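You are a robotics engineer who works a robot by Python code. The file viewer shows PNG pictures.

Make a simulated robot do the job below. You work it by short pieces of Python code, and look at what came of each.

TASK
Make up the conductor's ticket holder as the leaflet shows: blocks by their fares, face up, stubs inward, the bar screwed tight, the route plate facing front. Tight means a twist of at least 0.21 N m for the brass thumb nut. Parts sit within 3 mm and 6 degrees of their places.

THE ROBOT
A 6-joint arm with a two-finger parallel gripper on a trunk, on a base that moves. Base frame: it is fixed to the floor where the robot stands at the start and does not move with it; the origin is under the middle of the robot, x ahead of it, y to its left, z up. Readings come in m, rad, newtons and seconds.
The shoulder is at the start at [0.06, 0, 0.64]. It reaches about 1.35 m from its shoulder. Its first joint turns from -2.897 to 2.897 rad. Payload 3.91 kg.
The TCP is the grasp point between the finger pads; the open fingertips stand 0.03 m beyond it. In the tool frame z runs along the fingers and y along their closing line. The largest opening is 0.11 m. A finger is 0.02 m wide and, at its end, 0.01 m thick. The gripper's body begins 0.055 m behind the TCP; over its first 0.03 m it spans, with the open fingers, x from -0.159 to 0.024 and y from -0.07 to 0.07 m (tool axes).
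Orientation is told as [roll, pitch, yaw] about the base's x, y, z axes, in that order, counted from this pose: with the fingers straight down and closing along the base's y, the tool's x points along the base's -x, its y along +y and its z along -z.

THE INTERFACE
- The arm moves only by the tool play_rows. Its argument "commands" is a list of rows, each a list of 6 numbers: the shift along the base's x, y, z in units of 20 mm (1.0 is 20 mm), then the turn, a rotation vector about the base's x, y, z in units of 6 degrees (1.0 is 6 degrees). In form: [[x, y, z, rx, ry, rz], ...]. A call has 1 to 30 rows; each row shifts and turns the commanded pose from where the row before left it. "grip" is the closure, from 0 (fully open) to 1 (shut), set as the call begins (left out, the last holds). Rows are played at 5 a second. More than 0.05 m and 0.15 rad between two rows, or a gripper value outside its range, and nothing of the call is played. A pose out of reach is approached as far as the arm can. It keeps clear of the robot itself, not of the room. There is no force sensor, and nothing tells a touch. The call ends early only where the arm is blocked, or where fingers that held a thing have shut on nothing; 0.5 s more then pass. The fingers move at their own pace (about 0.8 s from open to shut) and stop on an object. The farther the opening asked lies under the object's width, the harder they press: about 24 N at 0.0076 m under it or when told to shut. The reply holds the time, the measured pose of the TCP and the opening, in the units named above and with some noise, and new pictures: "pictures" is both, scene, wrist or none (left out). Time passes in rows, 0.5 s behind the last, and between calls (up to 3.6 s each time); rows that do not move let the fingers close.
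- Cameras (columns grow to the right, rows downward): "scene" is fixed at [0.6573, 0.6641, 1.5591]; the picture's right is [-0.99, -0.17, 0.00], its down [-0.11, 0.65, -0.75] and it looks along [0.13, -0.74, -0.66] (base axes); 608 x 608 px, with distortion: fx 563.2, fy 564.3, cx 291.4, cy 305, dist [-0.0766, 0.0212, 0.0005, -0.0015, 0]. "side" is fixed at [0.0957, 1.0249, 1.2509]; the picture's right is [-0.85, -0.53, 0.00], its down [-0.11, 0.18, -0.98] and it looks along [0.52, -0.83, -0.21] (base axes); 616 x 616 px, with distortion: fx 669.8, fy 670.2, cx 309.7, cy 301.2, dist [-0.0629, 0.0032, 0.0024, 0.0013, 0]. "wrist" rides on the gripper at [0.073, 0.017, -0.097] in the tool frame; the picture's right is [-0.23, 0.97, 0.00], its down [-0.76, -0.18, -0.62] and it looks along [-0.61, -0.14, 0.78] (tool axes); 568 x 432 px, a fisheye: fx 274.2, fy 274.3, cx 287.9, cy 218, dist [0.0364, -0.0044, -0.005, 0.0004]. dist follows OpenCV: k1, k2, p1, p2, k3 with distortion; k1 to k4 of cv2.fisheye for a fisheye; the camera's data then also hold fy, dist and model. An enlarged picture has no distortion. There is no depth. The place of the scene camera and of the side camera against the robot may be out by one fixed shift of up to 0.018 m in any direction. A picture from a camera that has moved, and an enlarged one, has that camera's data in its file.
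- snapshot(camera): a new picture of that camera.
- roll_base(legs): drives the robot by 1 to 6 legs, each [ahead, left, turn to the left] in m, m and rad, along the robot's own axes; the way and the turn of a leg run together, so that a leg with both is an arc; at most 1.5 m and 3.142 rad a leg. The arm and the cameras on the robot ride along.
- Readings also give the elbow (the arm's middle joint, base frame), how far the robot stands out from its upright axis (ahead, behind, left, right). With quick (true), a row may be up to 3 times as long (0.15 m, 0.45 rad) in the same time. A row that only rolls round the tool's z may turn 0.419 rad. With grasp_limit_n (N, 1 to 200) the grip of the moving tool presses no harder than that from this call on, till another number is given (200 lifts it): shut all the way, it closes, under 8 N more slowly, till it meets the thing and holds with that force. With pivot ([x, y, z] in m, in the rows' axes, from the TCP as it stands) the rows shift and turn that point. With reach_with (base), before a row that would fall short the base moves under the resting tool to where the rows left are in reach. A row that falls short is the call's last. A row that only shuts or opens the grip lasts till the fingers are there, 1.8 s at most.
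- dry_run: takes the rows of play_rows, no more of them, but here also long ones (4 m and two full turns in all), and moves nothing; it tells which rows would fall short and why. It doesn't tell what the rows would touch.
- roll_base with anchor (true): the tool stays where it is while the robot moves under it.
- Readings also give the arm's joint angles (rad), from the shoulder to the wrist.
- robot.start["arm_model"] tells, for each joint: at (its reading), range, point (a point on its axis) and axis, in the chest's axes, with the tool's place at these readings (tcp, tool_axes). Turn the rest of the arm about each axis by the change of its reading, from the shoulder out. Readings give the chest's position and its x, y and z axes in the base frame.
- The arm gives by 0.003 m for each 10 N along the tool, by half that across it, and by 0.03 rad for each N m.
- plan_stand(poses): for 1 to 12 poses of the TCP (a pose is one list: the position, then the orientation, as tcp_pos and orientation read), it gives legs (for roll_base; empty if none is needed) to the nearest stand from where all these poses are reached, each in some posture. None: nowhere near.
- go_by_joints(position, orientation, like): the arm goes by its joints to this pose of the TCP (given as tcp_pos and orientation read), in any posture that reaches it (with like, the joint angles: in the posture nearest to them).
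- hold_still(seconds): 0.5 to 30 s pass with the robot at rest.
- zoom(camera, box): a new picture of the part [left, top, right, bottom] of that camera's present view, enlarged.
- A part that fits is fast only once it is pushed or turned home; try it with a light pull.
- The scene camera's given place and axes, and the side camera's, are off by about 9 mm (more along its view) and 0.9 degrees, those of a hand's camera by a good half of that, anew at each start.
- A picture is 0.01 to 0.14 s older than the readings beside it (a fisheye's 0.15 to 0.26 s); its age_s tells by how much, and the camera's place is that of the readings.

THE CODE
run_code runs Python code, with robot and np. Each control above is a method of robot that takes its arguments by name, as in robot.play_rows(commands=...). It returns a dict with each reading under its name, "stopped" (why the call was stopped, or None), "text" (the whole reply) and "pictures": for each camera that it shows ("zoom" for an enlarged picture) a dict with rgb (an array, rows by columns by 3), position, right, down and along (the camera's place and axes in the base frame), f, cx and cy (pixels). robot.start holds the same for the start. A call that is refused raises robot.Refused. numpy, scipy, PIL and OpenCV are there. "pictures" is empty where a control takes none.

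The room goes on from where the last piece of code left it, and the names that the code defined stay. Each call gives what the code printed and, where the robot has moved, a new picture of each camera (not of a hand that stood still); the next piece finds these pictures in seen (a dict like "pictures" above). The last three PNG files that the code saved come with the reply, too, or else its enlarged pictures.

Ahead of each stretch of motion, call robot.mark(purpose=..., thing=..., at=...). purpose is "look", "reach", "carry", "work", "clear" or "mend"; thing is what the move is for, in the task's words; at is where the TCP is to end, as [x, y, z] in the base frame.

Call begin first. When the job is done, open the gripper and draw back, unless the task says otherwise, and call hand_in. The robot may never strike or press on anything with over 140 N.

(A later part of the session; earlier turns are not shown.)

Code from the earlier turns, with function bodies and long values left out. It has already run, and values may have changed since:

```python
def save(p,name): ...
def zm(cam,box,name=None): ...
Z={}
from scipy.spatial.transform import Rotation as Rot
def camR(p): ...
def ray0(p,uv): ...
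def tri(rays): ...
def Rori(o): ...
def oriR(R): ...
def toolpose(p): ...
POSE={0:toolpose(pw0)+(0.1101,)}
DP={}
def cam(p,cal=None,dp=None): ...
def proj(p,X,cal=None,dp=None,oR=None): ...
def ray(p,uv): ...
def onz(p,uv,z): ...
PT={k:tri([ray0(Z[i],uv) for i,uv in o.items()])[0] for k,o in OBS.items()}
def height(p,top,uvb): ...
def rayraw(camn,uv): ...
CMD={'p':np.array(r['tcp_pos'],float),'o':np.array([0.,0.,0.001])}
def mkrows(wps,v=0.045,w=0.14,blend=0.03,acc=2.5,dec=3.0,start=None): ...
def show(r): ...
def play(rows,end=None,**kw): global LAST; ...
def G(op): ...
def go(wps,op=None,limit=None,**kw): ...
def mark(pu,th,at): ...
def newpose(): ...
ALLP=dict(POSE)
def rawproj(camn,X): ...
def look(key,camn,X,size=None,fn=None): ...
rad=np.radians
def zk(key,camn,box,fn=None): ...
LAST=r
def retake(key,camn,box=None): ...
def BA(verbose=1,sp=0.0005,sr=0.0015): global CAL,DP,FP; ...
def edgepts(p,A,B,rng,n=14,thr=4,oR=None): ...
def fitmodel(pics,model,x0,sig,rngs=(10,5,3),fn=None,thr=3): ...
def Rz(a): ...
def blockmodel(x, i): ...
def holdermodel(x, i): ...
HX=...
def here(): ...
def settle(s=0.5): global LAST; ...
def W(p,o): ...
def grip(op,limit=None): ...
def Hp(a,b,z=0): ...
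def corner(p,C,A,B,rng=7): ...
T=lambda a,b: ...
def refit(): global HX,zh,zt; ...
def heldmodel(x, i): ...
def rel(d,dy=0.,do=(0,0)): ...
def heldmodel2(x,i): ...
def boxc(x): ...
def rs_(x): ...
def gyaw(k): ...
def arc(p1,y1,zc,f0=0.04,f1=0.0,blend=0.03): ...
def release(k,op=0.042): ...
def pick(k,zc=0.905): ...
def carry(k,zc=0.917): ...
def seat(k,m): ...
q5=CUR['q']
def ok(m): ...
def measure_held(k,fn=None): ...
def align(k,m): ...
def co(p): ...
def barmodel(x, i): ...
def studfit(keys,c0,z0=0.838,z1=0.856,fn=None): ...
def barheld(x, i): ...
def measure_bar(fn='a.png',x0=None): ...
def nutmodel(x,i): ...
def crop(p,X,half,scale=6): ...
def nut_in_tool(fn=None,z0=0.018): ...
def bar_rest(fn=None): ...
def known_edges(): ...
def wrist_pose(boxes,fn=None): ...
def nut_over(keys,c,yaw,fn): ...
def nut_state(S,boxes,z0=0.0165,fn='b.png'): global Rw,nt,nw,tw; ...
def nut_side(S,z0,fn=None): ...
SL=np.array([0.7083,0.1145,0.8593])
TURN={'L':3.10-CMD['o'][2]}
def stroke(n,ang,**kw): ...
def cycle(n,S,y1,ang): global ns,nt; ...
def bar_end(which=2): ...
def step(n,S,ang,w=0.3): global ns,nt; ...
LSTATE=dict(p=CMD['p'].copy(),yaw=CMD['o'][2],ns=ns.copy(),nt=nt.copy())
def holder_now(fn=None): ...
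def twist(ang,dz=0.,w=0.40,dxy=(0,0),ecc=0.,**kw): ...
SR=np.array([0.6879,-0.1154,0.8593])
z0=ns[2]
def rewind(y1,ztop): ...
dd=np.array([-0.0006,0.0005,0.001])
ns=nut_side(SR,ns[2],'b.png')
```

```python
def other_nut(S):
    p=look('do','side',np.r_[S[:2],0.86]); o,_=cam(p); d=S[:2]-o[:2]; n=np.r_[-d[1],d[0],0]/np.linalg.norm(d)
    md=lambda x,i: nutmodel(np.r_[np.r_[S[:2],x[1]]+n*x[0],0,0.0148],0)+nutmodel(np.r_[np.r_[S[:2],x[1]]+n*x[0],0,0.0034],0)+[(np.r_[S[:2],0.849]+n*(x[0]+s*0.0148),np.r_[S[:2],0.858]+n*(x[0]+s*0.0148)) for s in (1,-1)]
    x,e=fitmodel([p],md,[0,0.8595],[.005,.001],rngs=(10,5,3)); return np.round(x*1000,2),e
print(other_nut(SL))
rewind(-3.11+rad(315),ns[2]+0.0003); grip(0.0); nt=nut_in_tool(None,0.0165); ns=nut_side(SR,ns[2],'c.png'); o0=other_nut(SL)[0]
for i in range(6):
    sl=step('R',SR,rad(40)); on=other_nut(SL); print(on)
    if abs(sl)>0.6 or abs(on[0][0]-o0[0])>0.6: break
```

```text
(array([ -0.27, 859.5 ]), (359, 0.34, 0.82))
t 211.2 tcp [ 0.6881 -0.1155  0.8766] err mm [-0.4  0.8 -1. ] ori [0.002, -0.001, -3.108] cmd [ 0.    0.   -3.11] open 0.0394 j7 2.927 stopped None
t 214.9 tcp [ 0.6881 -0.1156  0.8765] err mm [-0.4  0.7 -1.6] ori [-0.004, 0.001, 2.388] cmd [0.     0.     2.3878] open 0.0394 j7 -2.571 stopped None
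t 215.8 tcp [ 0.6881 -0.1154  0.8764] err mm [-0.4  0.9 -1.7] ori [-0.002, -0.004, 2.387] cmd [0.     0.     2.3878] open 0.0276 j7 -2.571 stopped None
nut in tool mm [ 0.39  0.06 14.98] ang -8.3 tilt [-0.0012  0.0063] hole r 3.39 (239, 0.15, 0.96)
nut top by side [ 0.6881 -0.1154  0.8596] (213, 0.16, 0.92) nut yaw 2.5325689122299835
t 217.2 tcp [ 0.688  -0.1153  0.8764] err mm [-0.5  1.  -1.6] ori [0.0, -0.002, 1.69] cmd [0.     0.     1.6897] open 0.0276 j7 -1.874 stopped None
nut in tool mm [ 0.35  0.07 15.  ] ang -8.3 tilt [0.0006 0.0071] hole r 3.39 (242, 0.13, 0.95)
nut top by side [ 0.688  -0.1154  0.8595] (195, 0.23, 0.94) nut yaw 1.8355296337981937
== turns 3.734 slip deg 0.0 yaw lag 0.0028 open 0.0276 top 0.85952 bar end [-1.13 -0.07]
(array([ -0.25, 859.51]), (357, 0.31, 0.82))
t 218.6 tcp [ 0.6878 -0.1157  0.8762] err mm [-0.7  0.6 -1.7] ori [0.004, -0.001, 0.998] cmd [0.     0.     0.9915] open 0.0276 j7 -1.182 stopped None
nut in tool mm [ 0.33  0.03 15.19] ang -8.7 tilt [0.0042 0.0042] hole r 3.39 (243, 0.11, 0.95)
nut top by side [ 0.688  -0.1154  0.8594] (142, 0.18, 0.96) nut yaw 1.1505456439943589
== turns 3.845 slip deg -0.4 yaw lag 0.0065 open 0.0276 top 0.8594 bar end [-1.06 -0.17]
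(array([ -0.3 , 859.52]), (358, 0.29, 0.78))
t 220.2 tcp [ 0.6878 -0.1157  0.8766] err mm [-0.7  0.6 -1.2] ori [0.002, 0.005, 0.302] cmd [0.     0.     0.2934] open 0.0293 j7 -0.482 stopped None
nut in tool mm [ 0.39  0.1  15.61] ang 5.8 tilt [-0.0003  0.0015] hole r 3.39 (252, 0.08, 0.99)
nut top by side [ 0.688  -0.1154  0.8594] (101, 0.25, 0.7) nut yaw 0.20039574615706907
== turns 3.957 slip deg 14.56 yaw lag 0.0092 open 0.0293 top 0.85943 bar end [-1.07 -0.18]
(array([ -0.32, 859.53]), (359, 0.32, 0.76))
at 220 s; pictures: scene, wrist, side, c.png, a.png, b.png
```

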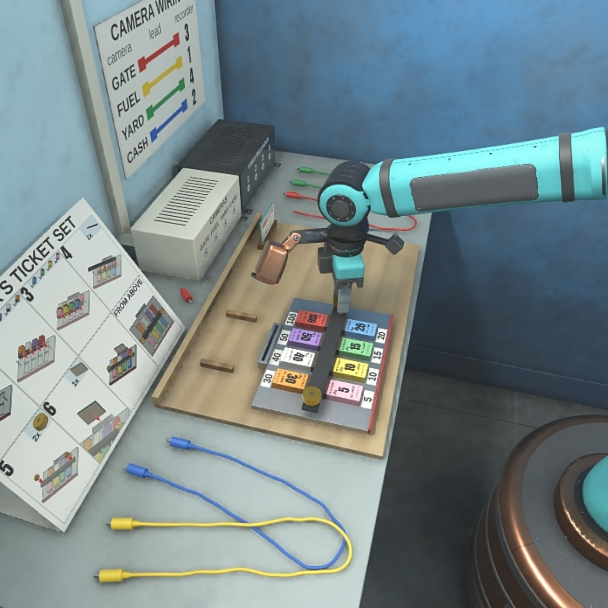

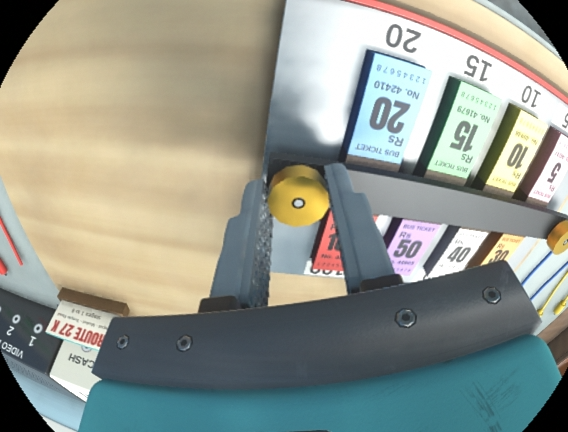

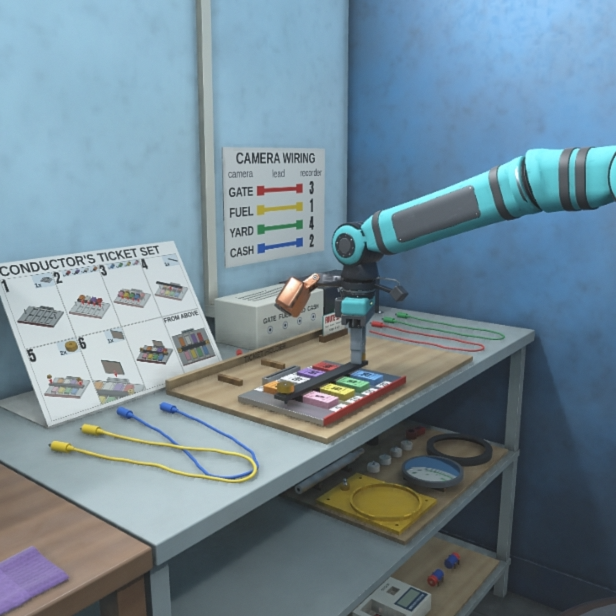

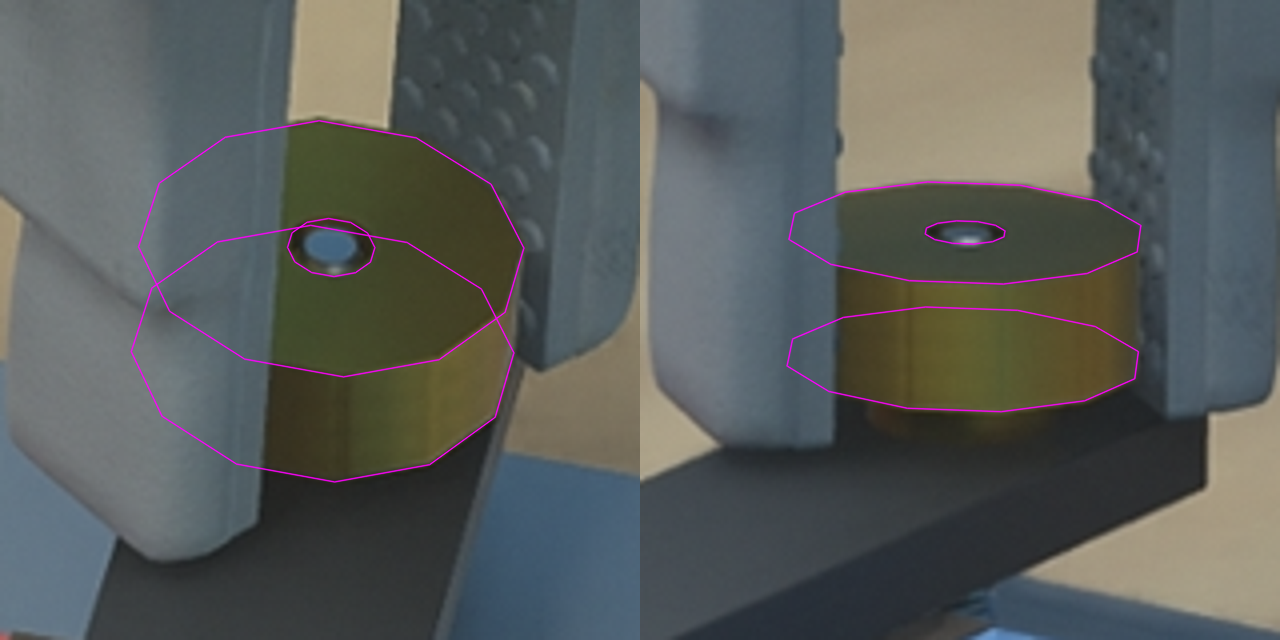

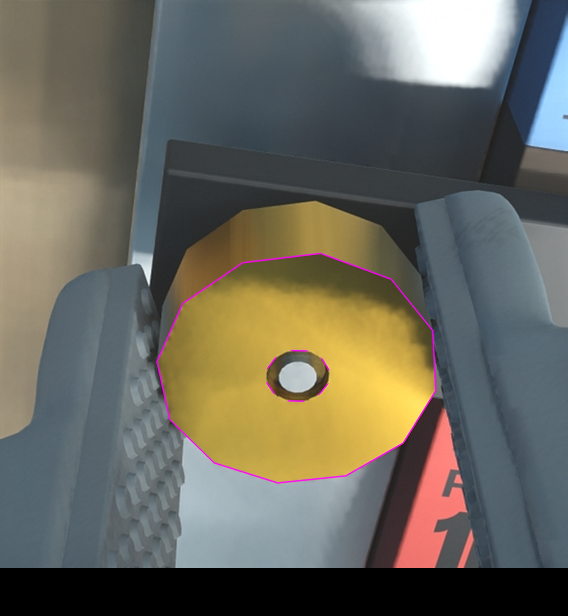

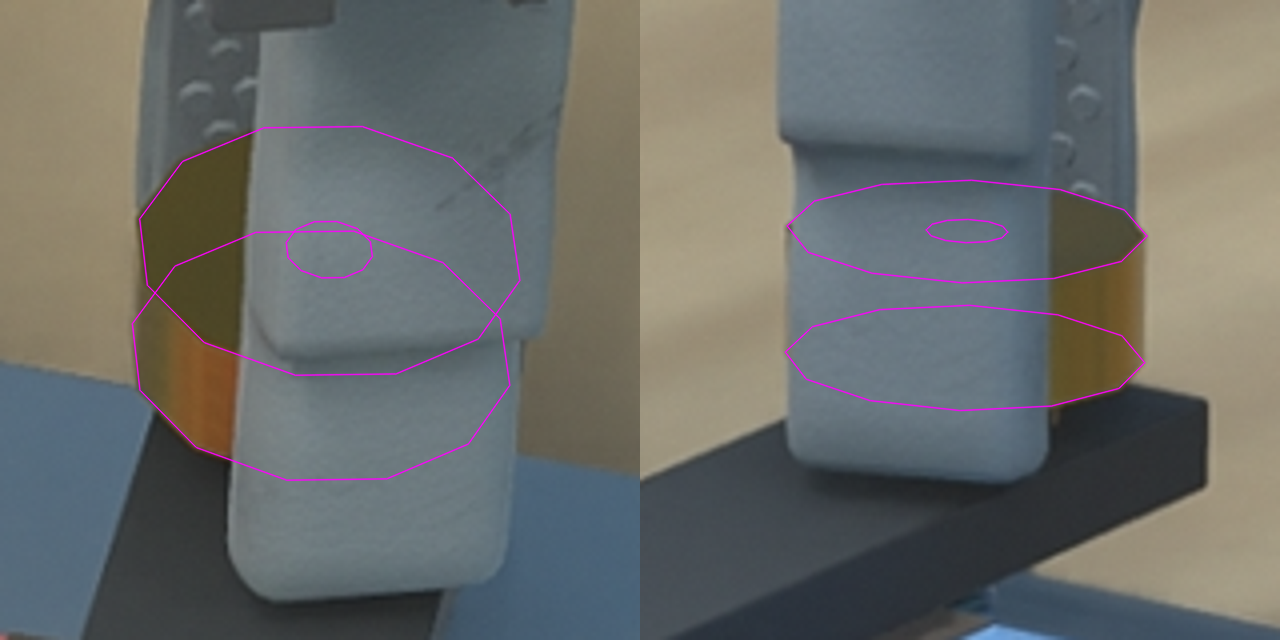

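```python
grip(0.0,limit=17); nt=nut_in_tool(None,0.0155); t,o=here(); print('lag',o[2]-CMD['o'][2])
sl=step('R',SR,rad(20),w=0.15); print(other_nut(SL))
```

```text
t 220.8 tcp [ 0.6878 -0.1157  0.8766] err mm [-0.7  0.6 -1.2] ori [0.002, 0.002, 0.297] cmd [0.     0.     0.2934] open 0.0292 j7 -0.478 stopped None
nut in tool mm [ 0.36  0.05 15.64] ang 5.7 tilt [-0.0006  0.0009] hole r 3.39 (252, 0.09, 0.98)
lag 0.00547031950897503
t 222.2 tcp [ 0.6876 -0.1158  0.8764] err mm [-0.9  0.5 -1.3] ori [0.003, 0.0, -0.052] cmd [ 0.      0.     -0.0557] open 0.0285 j7 -0.131 stopped None
nut in tool mm [ 0.29  0.11 15.56] ang 16.5 tilt [0.0059 0.0061] hole r 3.39 (247, 0.1, 0.98)
nut top by side [ 0.688  -0.1154  0.8594] (138, 0.23, 0.86) nut yaw -0.3396679527642472
== turns 4.012 slip deg 10.78 yaw lag 0.0043 open 0.0285 top 0.85936 bar end [-1.07 -0.15]
(array([ -0.31, 859.52]), (360, 0.32, 0.76))
at 222 s; pictures: scene, wrist, side, a.png, b.png
```

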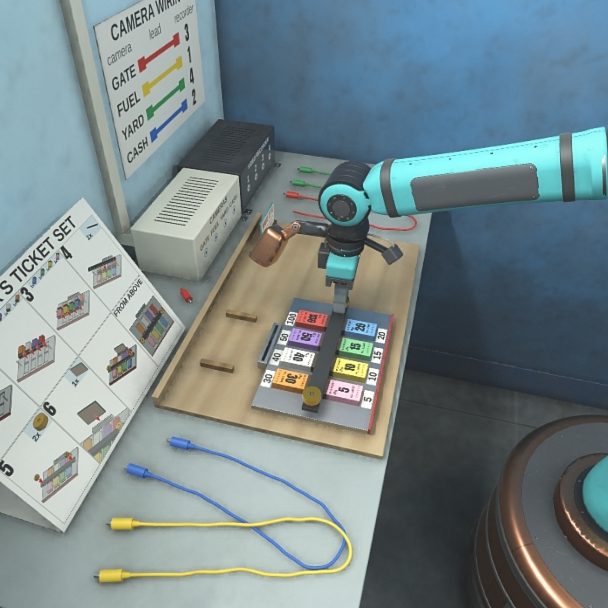

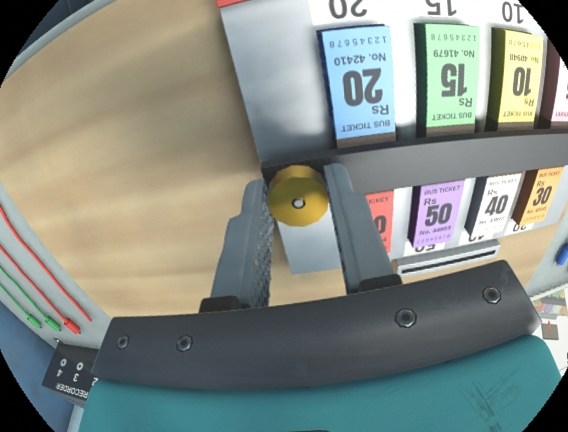

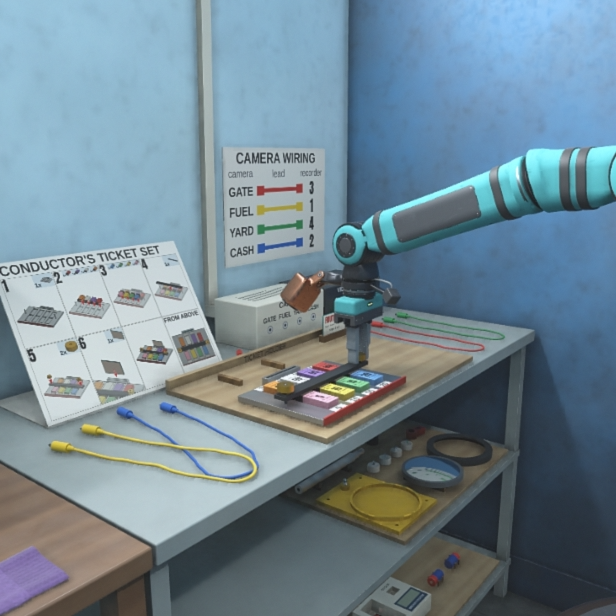

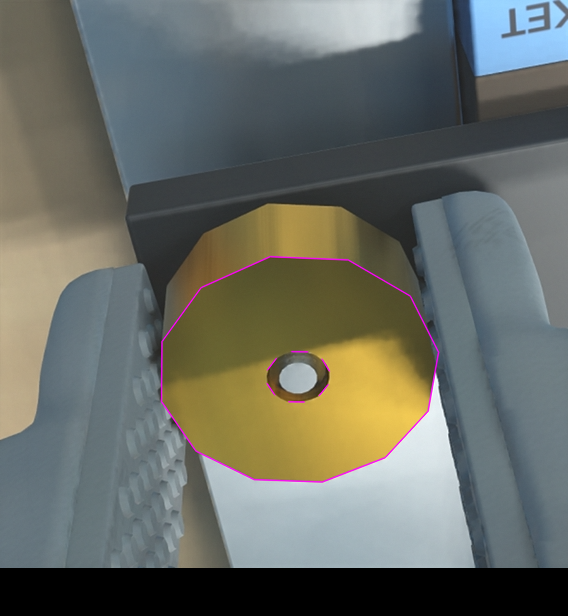

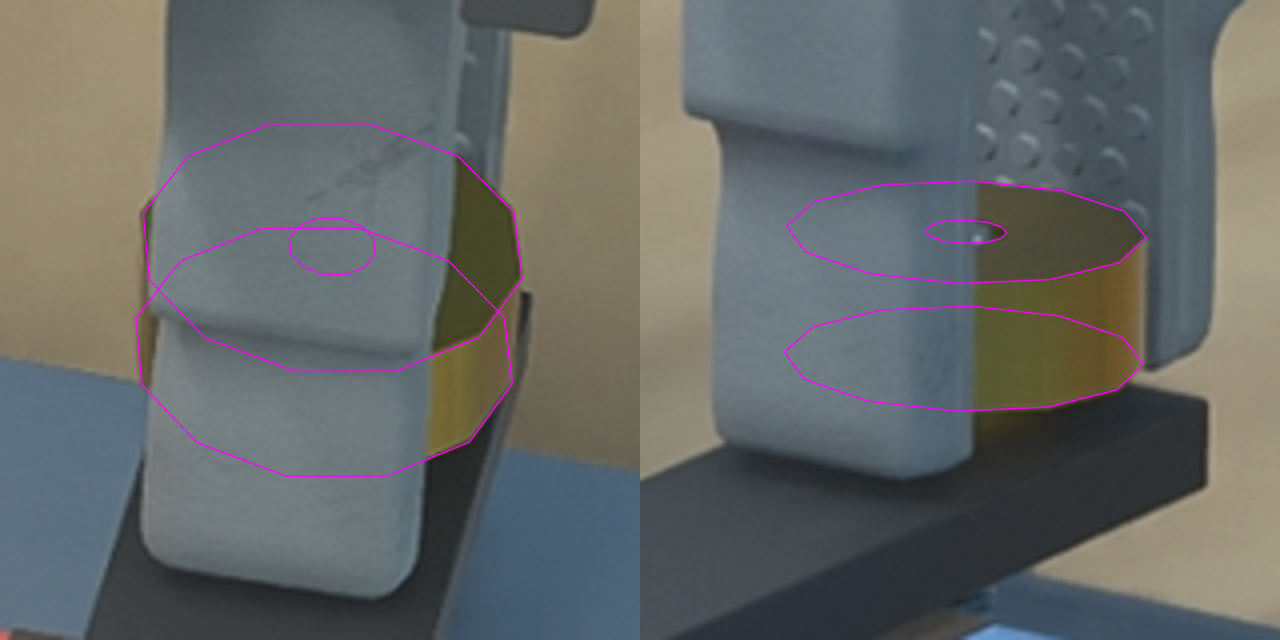

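```python
grip(0.0,limit=200); nt=nut_in_tool(None,0.0155)
sl=step('R',SR,rad(20),w=0.12); print(other_nut(SL),LAST['joint angles'])
```

```text
t 222.6 tcp [ 0.6876 -0.1158  0.8764] err mm [-0.9  0.5 -1.3] ori [0.003, 0.001, -0.054] cmd [ 0.      0.     -0.0557] open 0.0284 j7 -0.131 stopped None
nut in tool mm [ 0.14  0.06 15.59] ang 15.8 tilt [0.005  0.0034] hole r 3.4 (244, 0.1, 0.97)
t 224.0 tcp [ 0.6876 -0.1157  0.8763] err mm [-0.9  0.6 -1.4] ori [-0.002, 0.004, -0.392] cmd [ 0.      0.     -0.4047] open 0.0273 j7 0.209 stopped None
nut in tool mm [ 0.01  0.05 15.57] ang 7.3 tilt [ 0.0011 -0.0003] hole r 3.41 (239, 0.11, 0.95)
nut top by side [ 0.6881 -0.1154  0.8593] (153, 0.22, 0.99) nut yaw -0.5202144721339335
== turns 4.068 slip deg -8.43 yaw lag 0.0125 open 0.0273 top 0.85931 bar end [-1.06 -0.14]
(array([ -0.3 , 859.53]), (360, 0.27, 0.78)) [0.182, 0.099, 0.0, 1.817, 0.002, 1.225, 0.209]
at 224 s; pictures: scene, wrist, side, a.png, b.png
```

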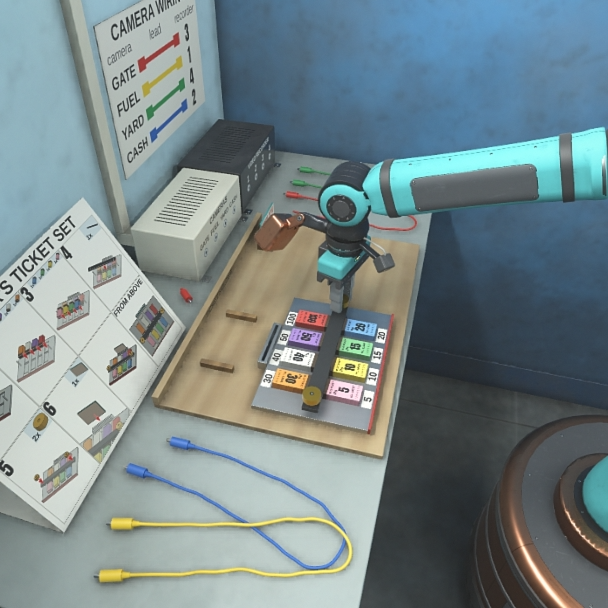

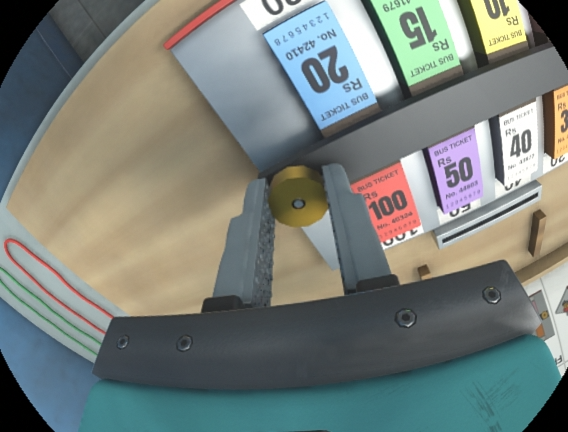

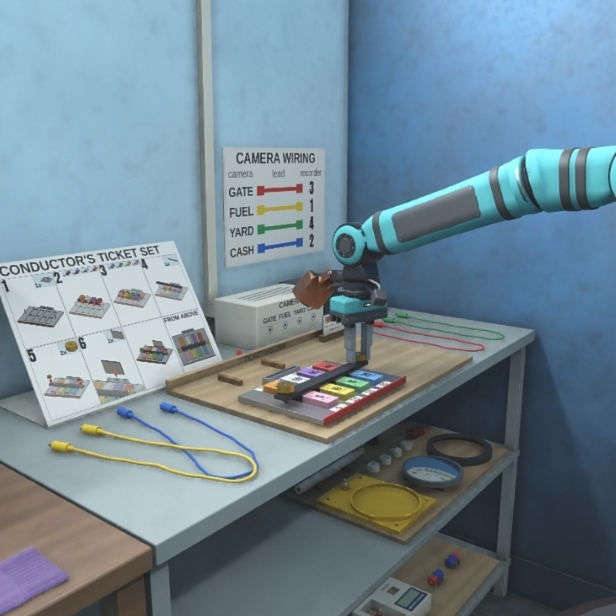

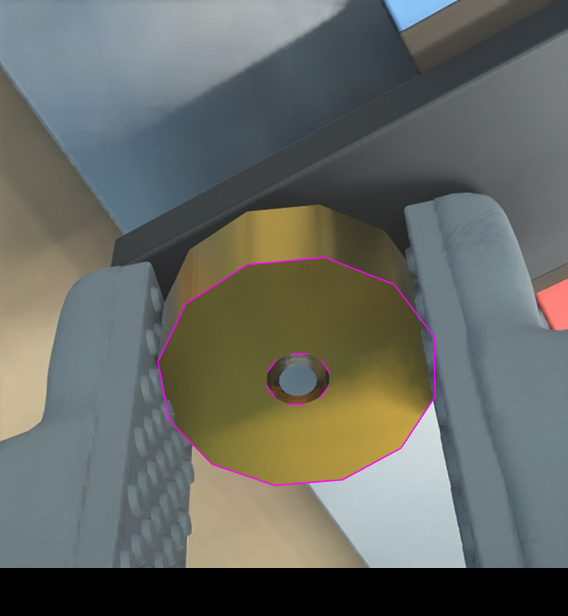

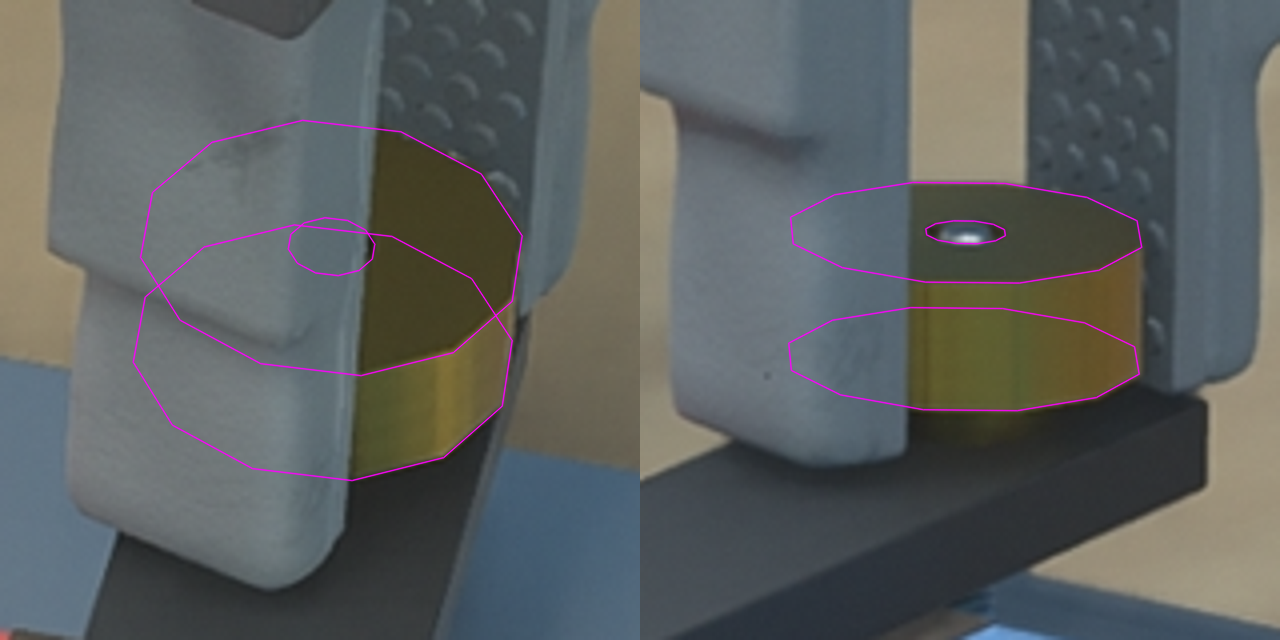

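```python
sl=step('R',SR,rad(10),w=0.1); print(other_nut(SL),LAST['joint angles'])
```

```text
t 225.0 tcp [ 0.6876 -0.1157  0.8762] err mm [-0.9  0.6 -1.4] ori [-0.001, 0.002, -0.569] cmd [ 0.      0.     -0.5793] open 0.0273 j7 0.387 stopped None
nut in tool mm [-0.01  0.03 15.57] ang 7.0 tilt [ 0.001  -0.0016] hole r 3.4 (241, 0.1, 0.93)
nut top by side [ 0.6881 -0.1154  0.8593] (171, 0.18, 0.98) nut yaw -0.6916339259300155
== turns 4.095 slip deg -0.32 yaw lag 0.012 open 0.0273 top 0.85929 bar end [-0.99 -0.29]
(array([ -0.29, 859.54]), (361, 0.3, 0.77)) [0.182, 0.099, 0.0, 1.815, 0.002, 1.227, 0.387]
at 225 s; pictures: scene, wrist, side, a.png, b.png
```

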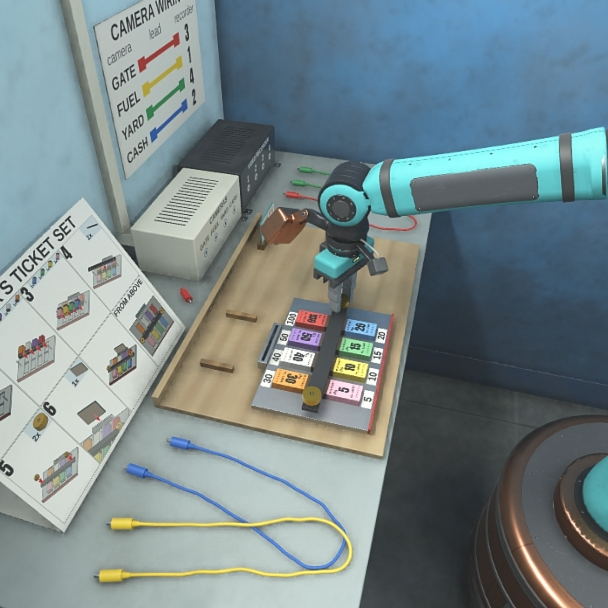

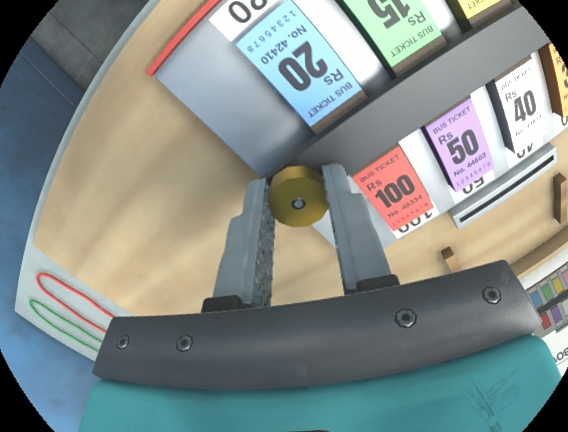

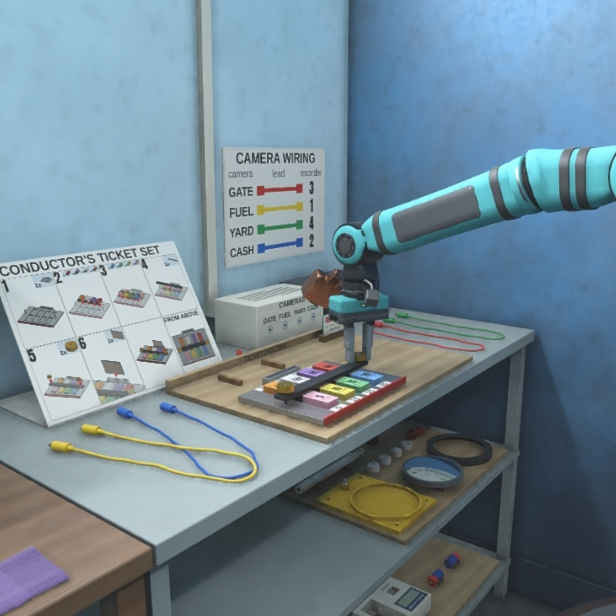

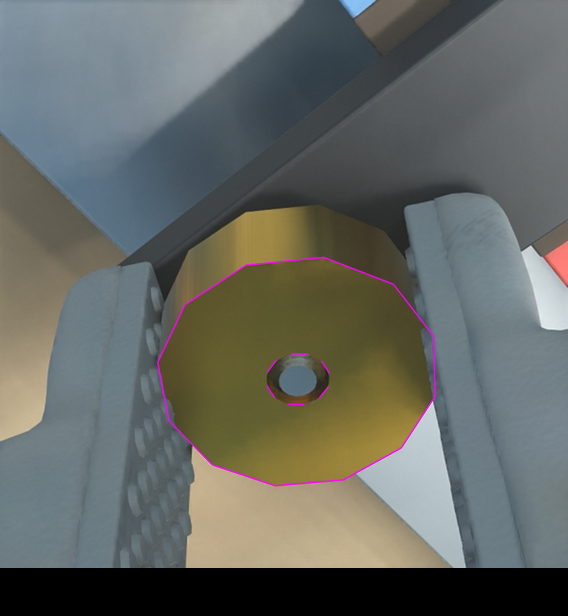

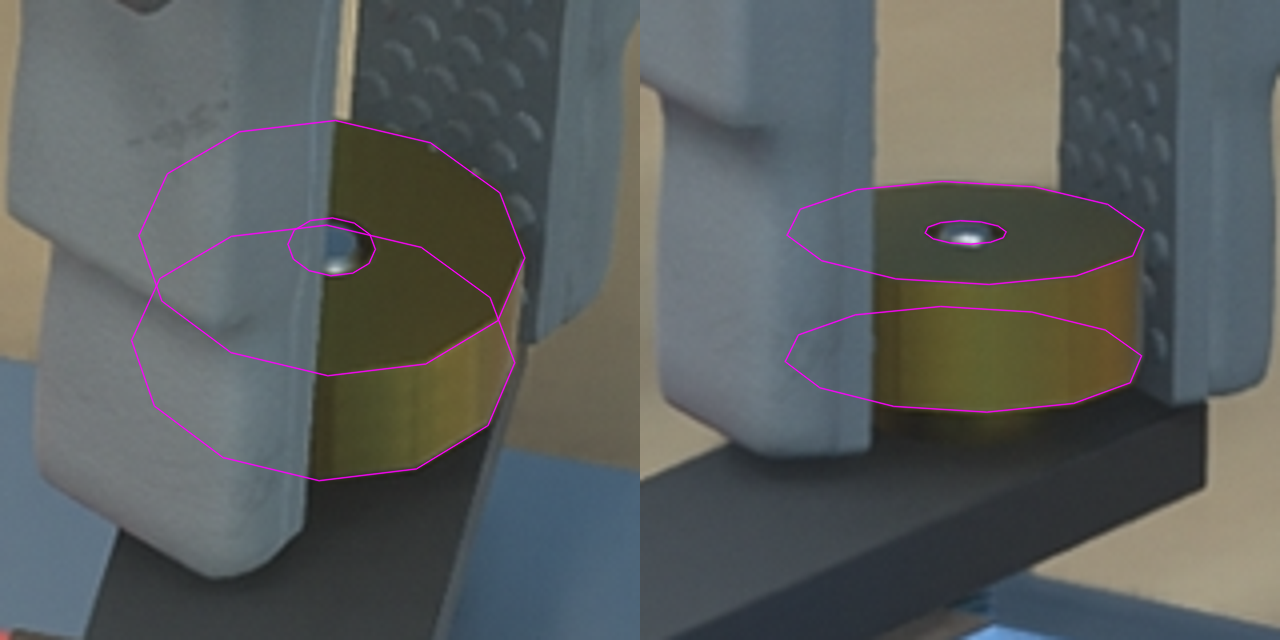

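```python
t,o0_=here(); release('brass thumb nut',0.039); t,o1_=here(); print('spring back',o0_[2]-o1_[2]); nt=nut_in_tool(None,0.0155); RNUT=(o1_[2]-nt[3]); print('right nut yaw',RNUT)
g=np.array([0.7089,0.1127,0.8780]); mark('reach','brass thumb nut',g)
go(arc(g,LSTATE['yaw'],0.912,f0=0.0),blend=0.015); nt=nut_in_tool('a.png',0.0165); ns=nut_side(SL,0.8595,'b.png')
```

```text
t 225.8 tcp [ 0.6877 -0.1154  0.8764] err mm [-0.8  0.9 -1.2] ori [0.0, 0.005, -0.579] cmd [ 0.      0.     -0.5793] open 0.0392 j7 0.398 stopped None
spring back 0.010943631969858592
nut in tool mm [-0.32 -0.62 15.06] ang 6.5 tilt [ 0.0006 -0.0004] hole r 3.41 (250, 0.07, 1.0)
right nut yaw -0.6919924642876634
t 228.5 tcp [0.7088 0.1145 0.8764] err mm [-0.1  1.8 -1.6] ori [0.001, 0.001, -0.483] cmd [ 0.      0.     -0.4811] open 0.0392 j7 0.656 stopped None
nut in tool mm [ 0.98 -0.08 15.76] ang 7.1 tilt [0.0023 0.0062] hole r 3.39 (239, 0.06, 0.99)
nut top by side [0.7079 0.1145 0.8596] (247, 0.23, 0.89) nut yaw -0.6076884191838604
at 229 s; pictures: scene, wrist, side, a.png, b.png
```

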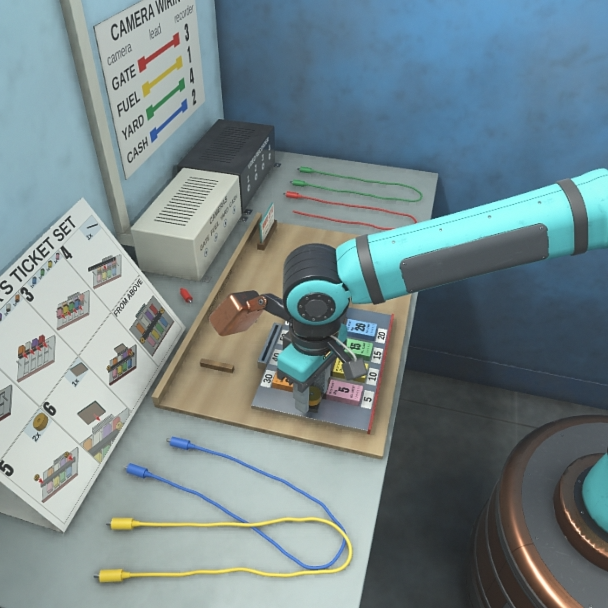

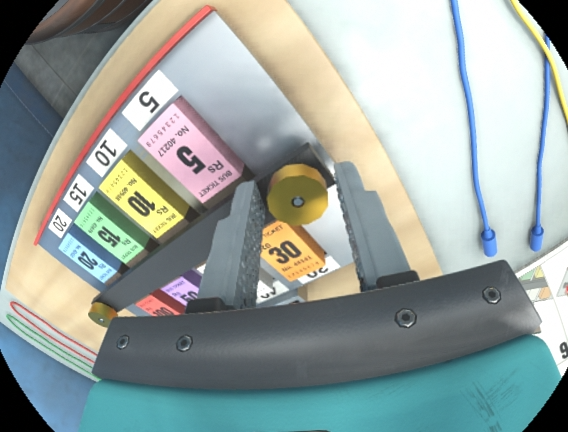

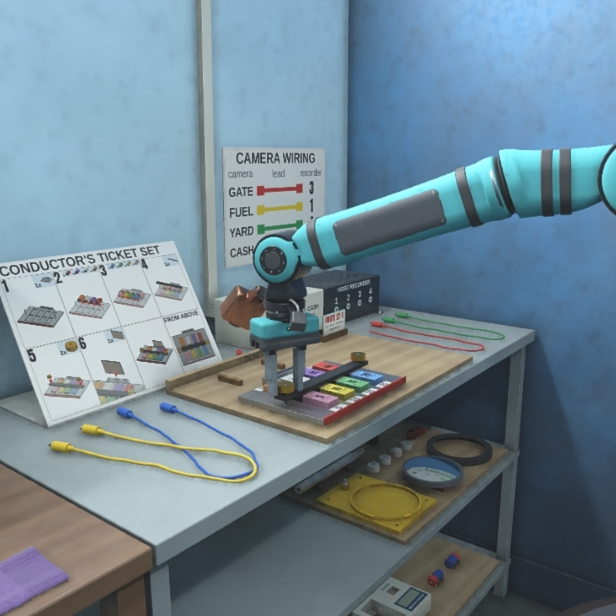

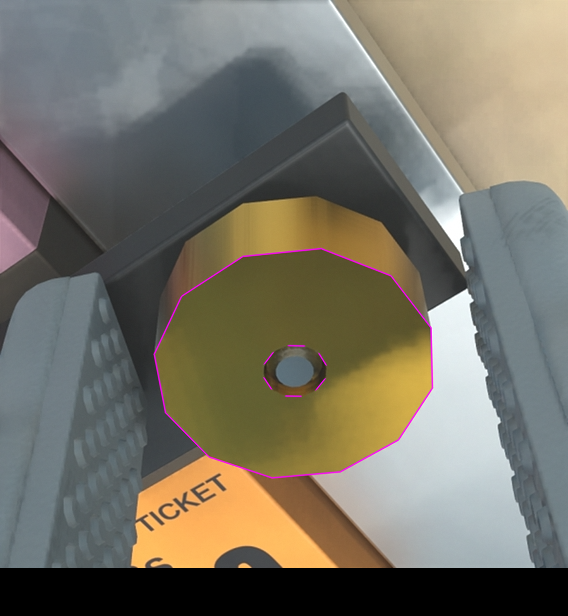

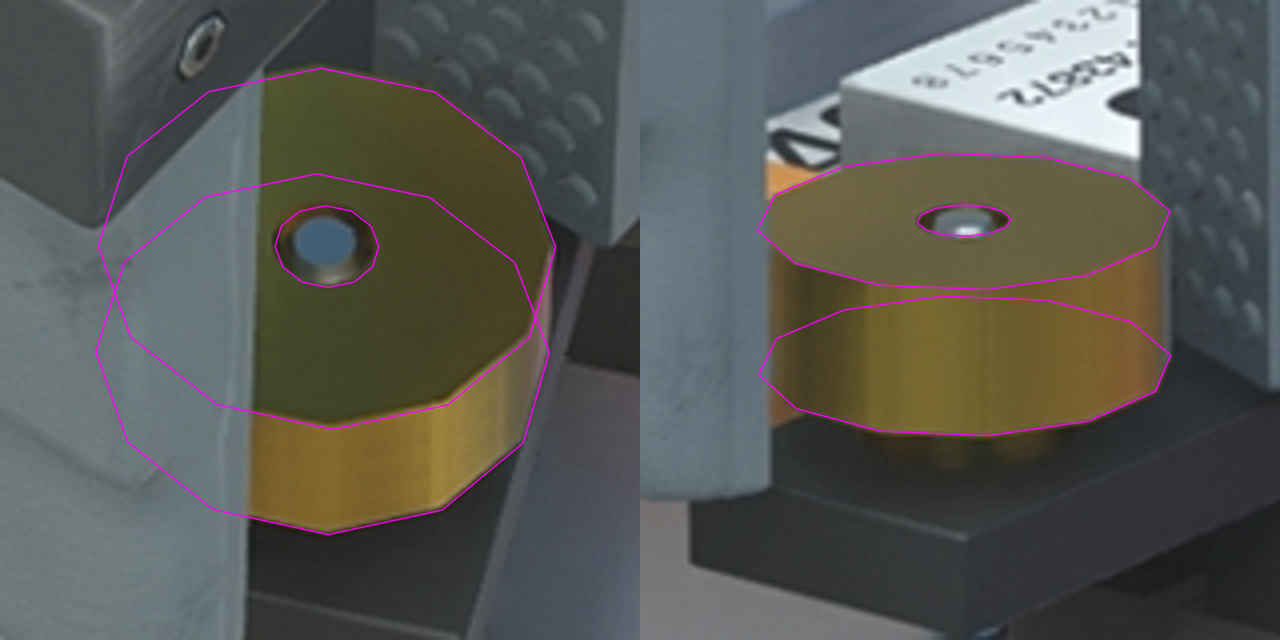

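```python
mark('work','brass thumb nut',CMD['p']); o0=other_nut(SR)[0]
grip(0.0); nt=nut_in_tool(None,0.0158); t,o=here(); print('lag0',o[2]-CMD['o'][2])
for i in range(4):
    sl=step('L',SL,rad(14),w=0.12); on=other_nut(SR); t,o=here(); print(on)
    if o[2]-CMD['o'][2]>0.0095 or abs(sl)>2 or abs(on[0][0]-o0[0])>0.8: break
```

```text
t 229.1 tcp [0.7089 0.1143 0.8764] err mm [ 0.   1.6 -1.6] ori [0.001, 0.001, -0.483] cmd [ 0.      0.     -0.4811] open 0.0271 j7 0.654 stopped None
nut in tool mm [ 1.2   0.09 15.73] ang 7.1 tilt [0.0018 0.0069] hole r 3.39 (225, 0.11, 0.94)
lag0 -0.0014691814237284828
t 230.3 tcp [0.7086 0.1144 0.8764] err mm [-0.3  1.7 -1.6] ori [0.0, 0.003, -0.715] cmd [ 0.      0.     -0.7254] open 0.0287 j7 0.887 stopped None
nut in tool mm [ 0.9   0.07 15.9 ] ang -5.2 tilt [0.0029 0.0026] hole r 3.39 (239, 0.09, 0.96)
nut top by side [0.708  0.1144 0.8596] (228, 0.25, 0.9) nut yaw -0.6238616688396428
== turns 4.251 slip deg -12.28 yaw lag 0.0115 open 0.0287 top 0.85963 bar end [-1.04 -0.23]
(array([  0.14, 859.29]), (324, 0.27, 0.84))
at 230 s; pictures: scene, wrist, side, a.png, b.png
```

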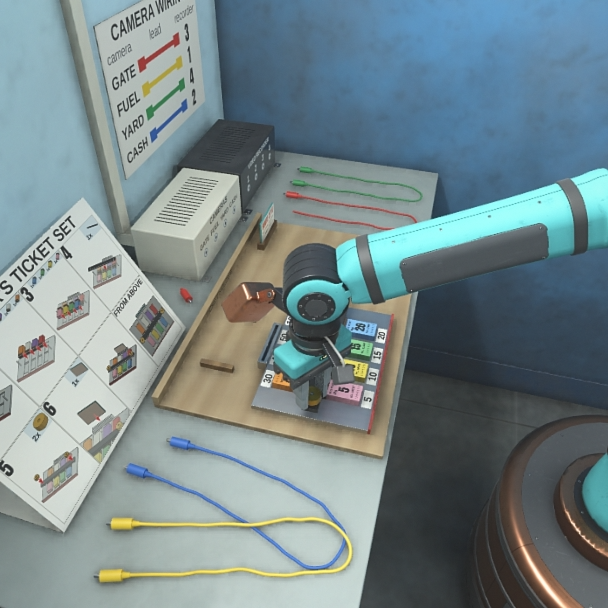

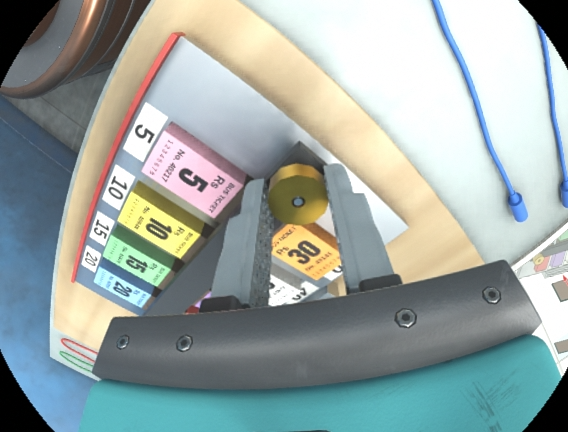

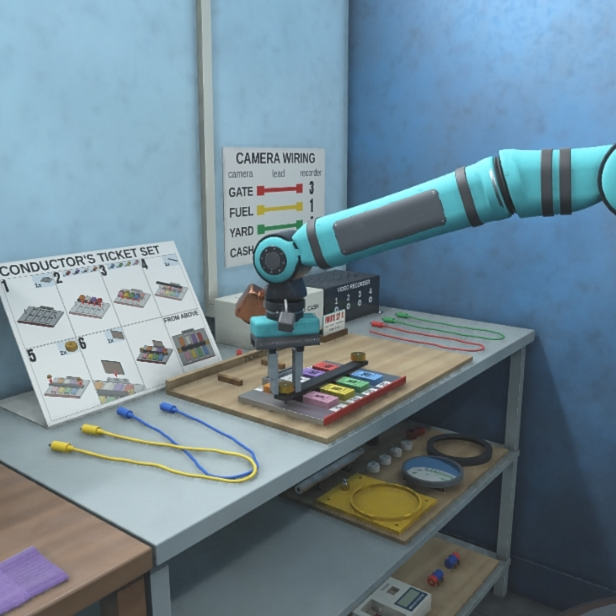

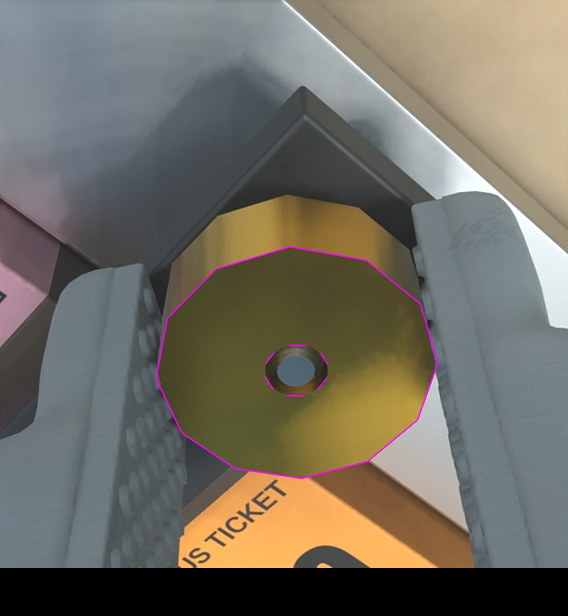

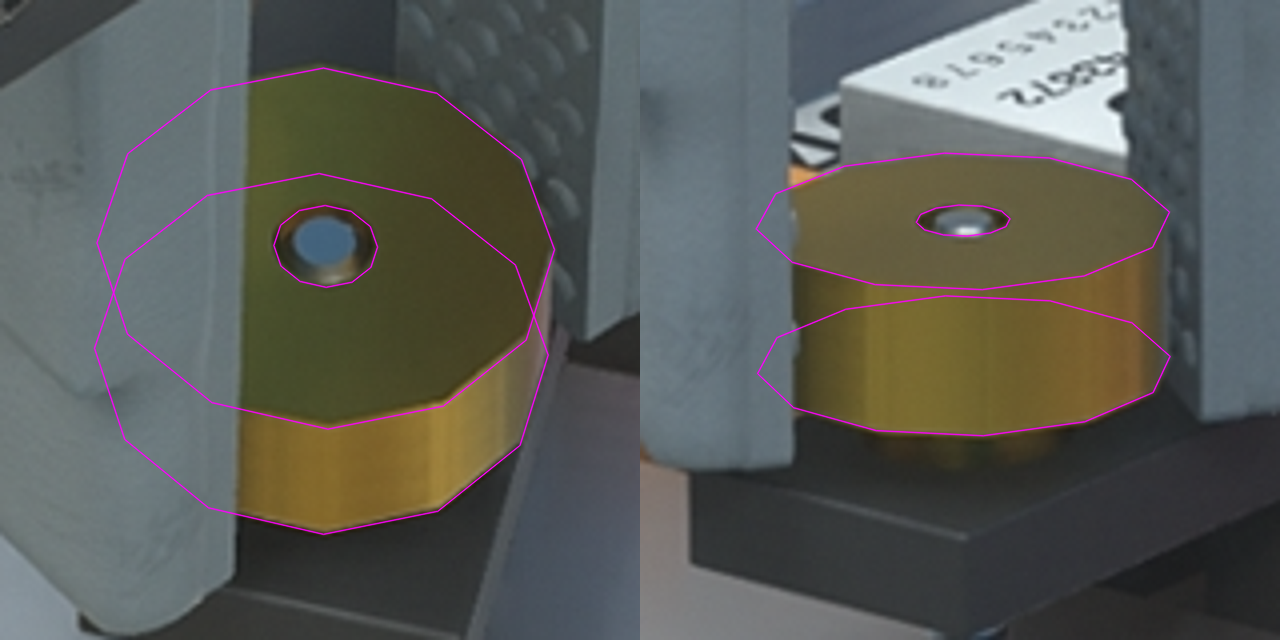

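```python
def platemodel(x,i):  # x,y,ztop,yaw,W,T, lean(about plate's long axis), tilt(in plane)
    R=Rz(x[3])@Rot.from_euler('yx',x[6:8]).as_matrix(); T=lambda a,b,c=0:x[:3]+R@np.array([a,b,c]); w,t=x[4]/2,x[5]/2; H=PH
    return [(T(-t,w),T(-t,w,-H)),(T(t,w),T(t,w,-H)),(T(-t,-w),T(-t,-w,-H)),(T(-t,w),T(-t,0.018)),(T(t,w),T(t,0.018)),(T(-t,-w),T(-t,-0.03)),(T(t,-w),T(t,-0.03))]
PH=0.046
c=(PT['pl1']+PT['pl2'])/2+[0.0015,0,0]
look('sP','scene',c-[0,0,0.03]); look('dP','side',c-[0,0,0.03])
PL,e=fitmodel([Z['sP'],Z['dP'],Z['s1'],Z['d2']],platemodel,np.r_[c,-0.087,0.09,0.003,0,0],[.002,.002,.002,.02,.002,.001,.02,.02],rngs=(4,3,2),fn='a.png'); print(PL,e)
# slot from the wrist pictures of the orange placing, registered on the labels
pics=[Z['w5a'],Z['w5b']]; t5=ALLP[q5][0]
lab=[e_ for j,e_ in enumerate(holdermodel(HX,0)) if (j//4)%2==1][:16]
x,e=fitmodel(pics,lambda x,i:[(t5+Rot.from_rotvec(x[3:]).as_matrix().T@(A-t5-x[:3]),t5+Rot.from_rotvec(x[3:]).as_matrix().T@(B-t5-x[:3])) for A,B in lab],np.zeros(6),[.002]*3+[.003]*3,rngs=(18,10,5,3)); print(x,e)
POSE[q5]=ALLP[q5]; DP[q5]=x
inv=lambda X:Rz(-HX[3])@(X-HX[:3])
zs=PT['slotFL'][2]
for i,uv in [('w5a',(77,189)),('w5a',(98,338)),('w5a',(114,228)),('w5a',(121,290)),('w5b',(343,189)),('w5b',(327,235)),('w5b',(376,144))]: print(i,uv,inv(onz(Z[i],uv,zs)))
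for uv in [(213,264),(233,267),(125,479),(140,481)]: print('s5',inv(onz(Z['s5'],uv,zs)))
P=onz(Z['w5b'],(327,235),zs); print('floor',height(Z['w5b'],P,(260,233)))
```

```text
[ 0.8789 -0.3487  0.8739 -0.0879  0.0896  0.0038 -0.0001 -0.0001] (392, 0.13, 1.0)
[ 0.      0.0005 -0.0009  0.0011  0.0062 -0.0013] (200, 0.15, 1.0)
w5a (77, 189) [0.1111 0.0498 0.0076]
w5a (98, 338) [0.0956 0.0498 0.0076]
w5a (114, 228) [0.1064 0.0463 0.0076]
w5a (121, 290) [0.1001 0.0464 0.0076]
w5b (343, 189) [ 0.1062 -0.0468  0.0076]
w5b (327, 235) [ 0.1    -0.0468  0.0076]
w5b (376, 144) [ 0.1111 -0.0495  0.0076]
s5 [ 0.1062 -0.0457  0.0076]
s5 [ 0.0999 -0.046   0.0076]
s5 [0.1056 0.0461 0.0076]
s5 [0.1012 0.0457 0.0076]
floor 0.8157286507589823
at 230 s; pictures: none, as the robot has not moved
```

```python
t,o0_=here(); release('brass thumb nut',0.039); t,o1_=here(); print('spring back',o0_[2]-o1_[2]); nt=nut_in_tool(None,0.0158); LNUT=o1_[2]-nt[3]; print('left nut yaw',LNUT)
g=np.r_[PL[:2],0.886]; g+=co(g)+[0.0003,0,0]; mark('reach','route plate',g)
go(arc(g,PL[3]-np.pi/2,0.935,f0=0.0),blend=0.025); newpose()
def plate_in_tool(fn=None,z0=0.012):
    p=zk('wx','wrist',[200,60,400,290]); t,R=toolpose(p)
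    def md(x,i):
        Q=Rot.from_euler('zxy',x[3:6]).as_matrix(); T=lambda a,b,c=0:t+R@(x[:3]+Q@np.array([a,b,c])); w,h=0.0448,0.0019
        return [(T(w,h),T(0.012,h)),(T(w,-h),T(0.012,-h)),(T(w,h),T(w,h,0.045)),(T(w,-h),T(w,-h,0.045)),(T(w,h),T(w,-h)),(T(-w,h),T(-w,-h)),(T(-w,h),T(-0.02,h)),(T(-w,-h),T(-0.02,-h))]
    S=[]
    for d in (-0.0015,0,0.0015):
        x,e=fitmodel([p],md,[0,d,z0,0,0,0],[.002,.002,.002,.01,.005,.005],rngs=(6,4,2)); S.append((-e[0]*e[2],x))
    x,e=fitmodel([p],md,min(S,key=lambda a:a[0])[1],[.002,.002,.002,.01,.005,.005],rngs=(2,),fn=fn); print('plate in tool',x,e); return x
pt=plate_in_tool('a.png')
```

```text
t 230.8 tcp [0.7094 0.1136 0.8757] err mm [ 0.5  0.9 -2.3] ori [-0.003, 0.004, -0.722] cmd [ 0.      0.     -0.7254] open 0.0389 j7 0.895 stopped None
spring back 0.007205450711356143
nut in tool mm [ 1.14 -0.43 15.62] ang -6.1 tilt [0.0016 0.0051] hole r 3.4 (242, 0.1, 0.97)
left nut yaw -0.6150174283910705
t 235.0 tcp [ 0.8792 -0.3475  0.8853] err mm [-0.8  0.3 -0.7] ori [-0.003, -0.002, -1.655] cmd [ 0.      0.     -1.6587] open 0.0389 j7 1.255 stopped None
plate in tool [ 0.0004 -0.0008  0.0101 -0.001  -0.0088  0.0015] (112, 0.15, 0.97)
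at 235 s; pictures: scene, wrist, side, a.png
```

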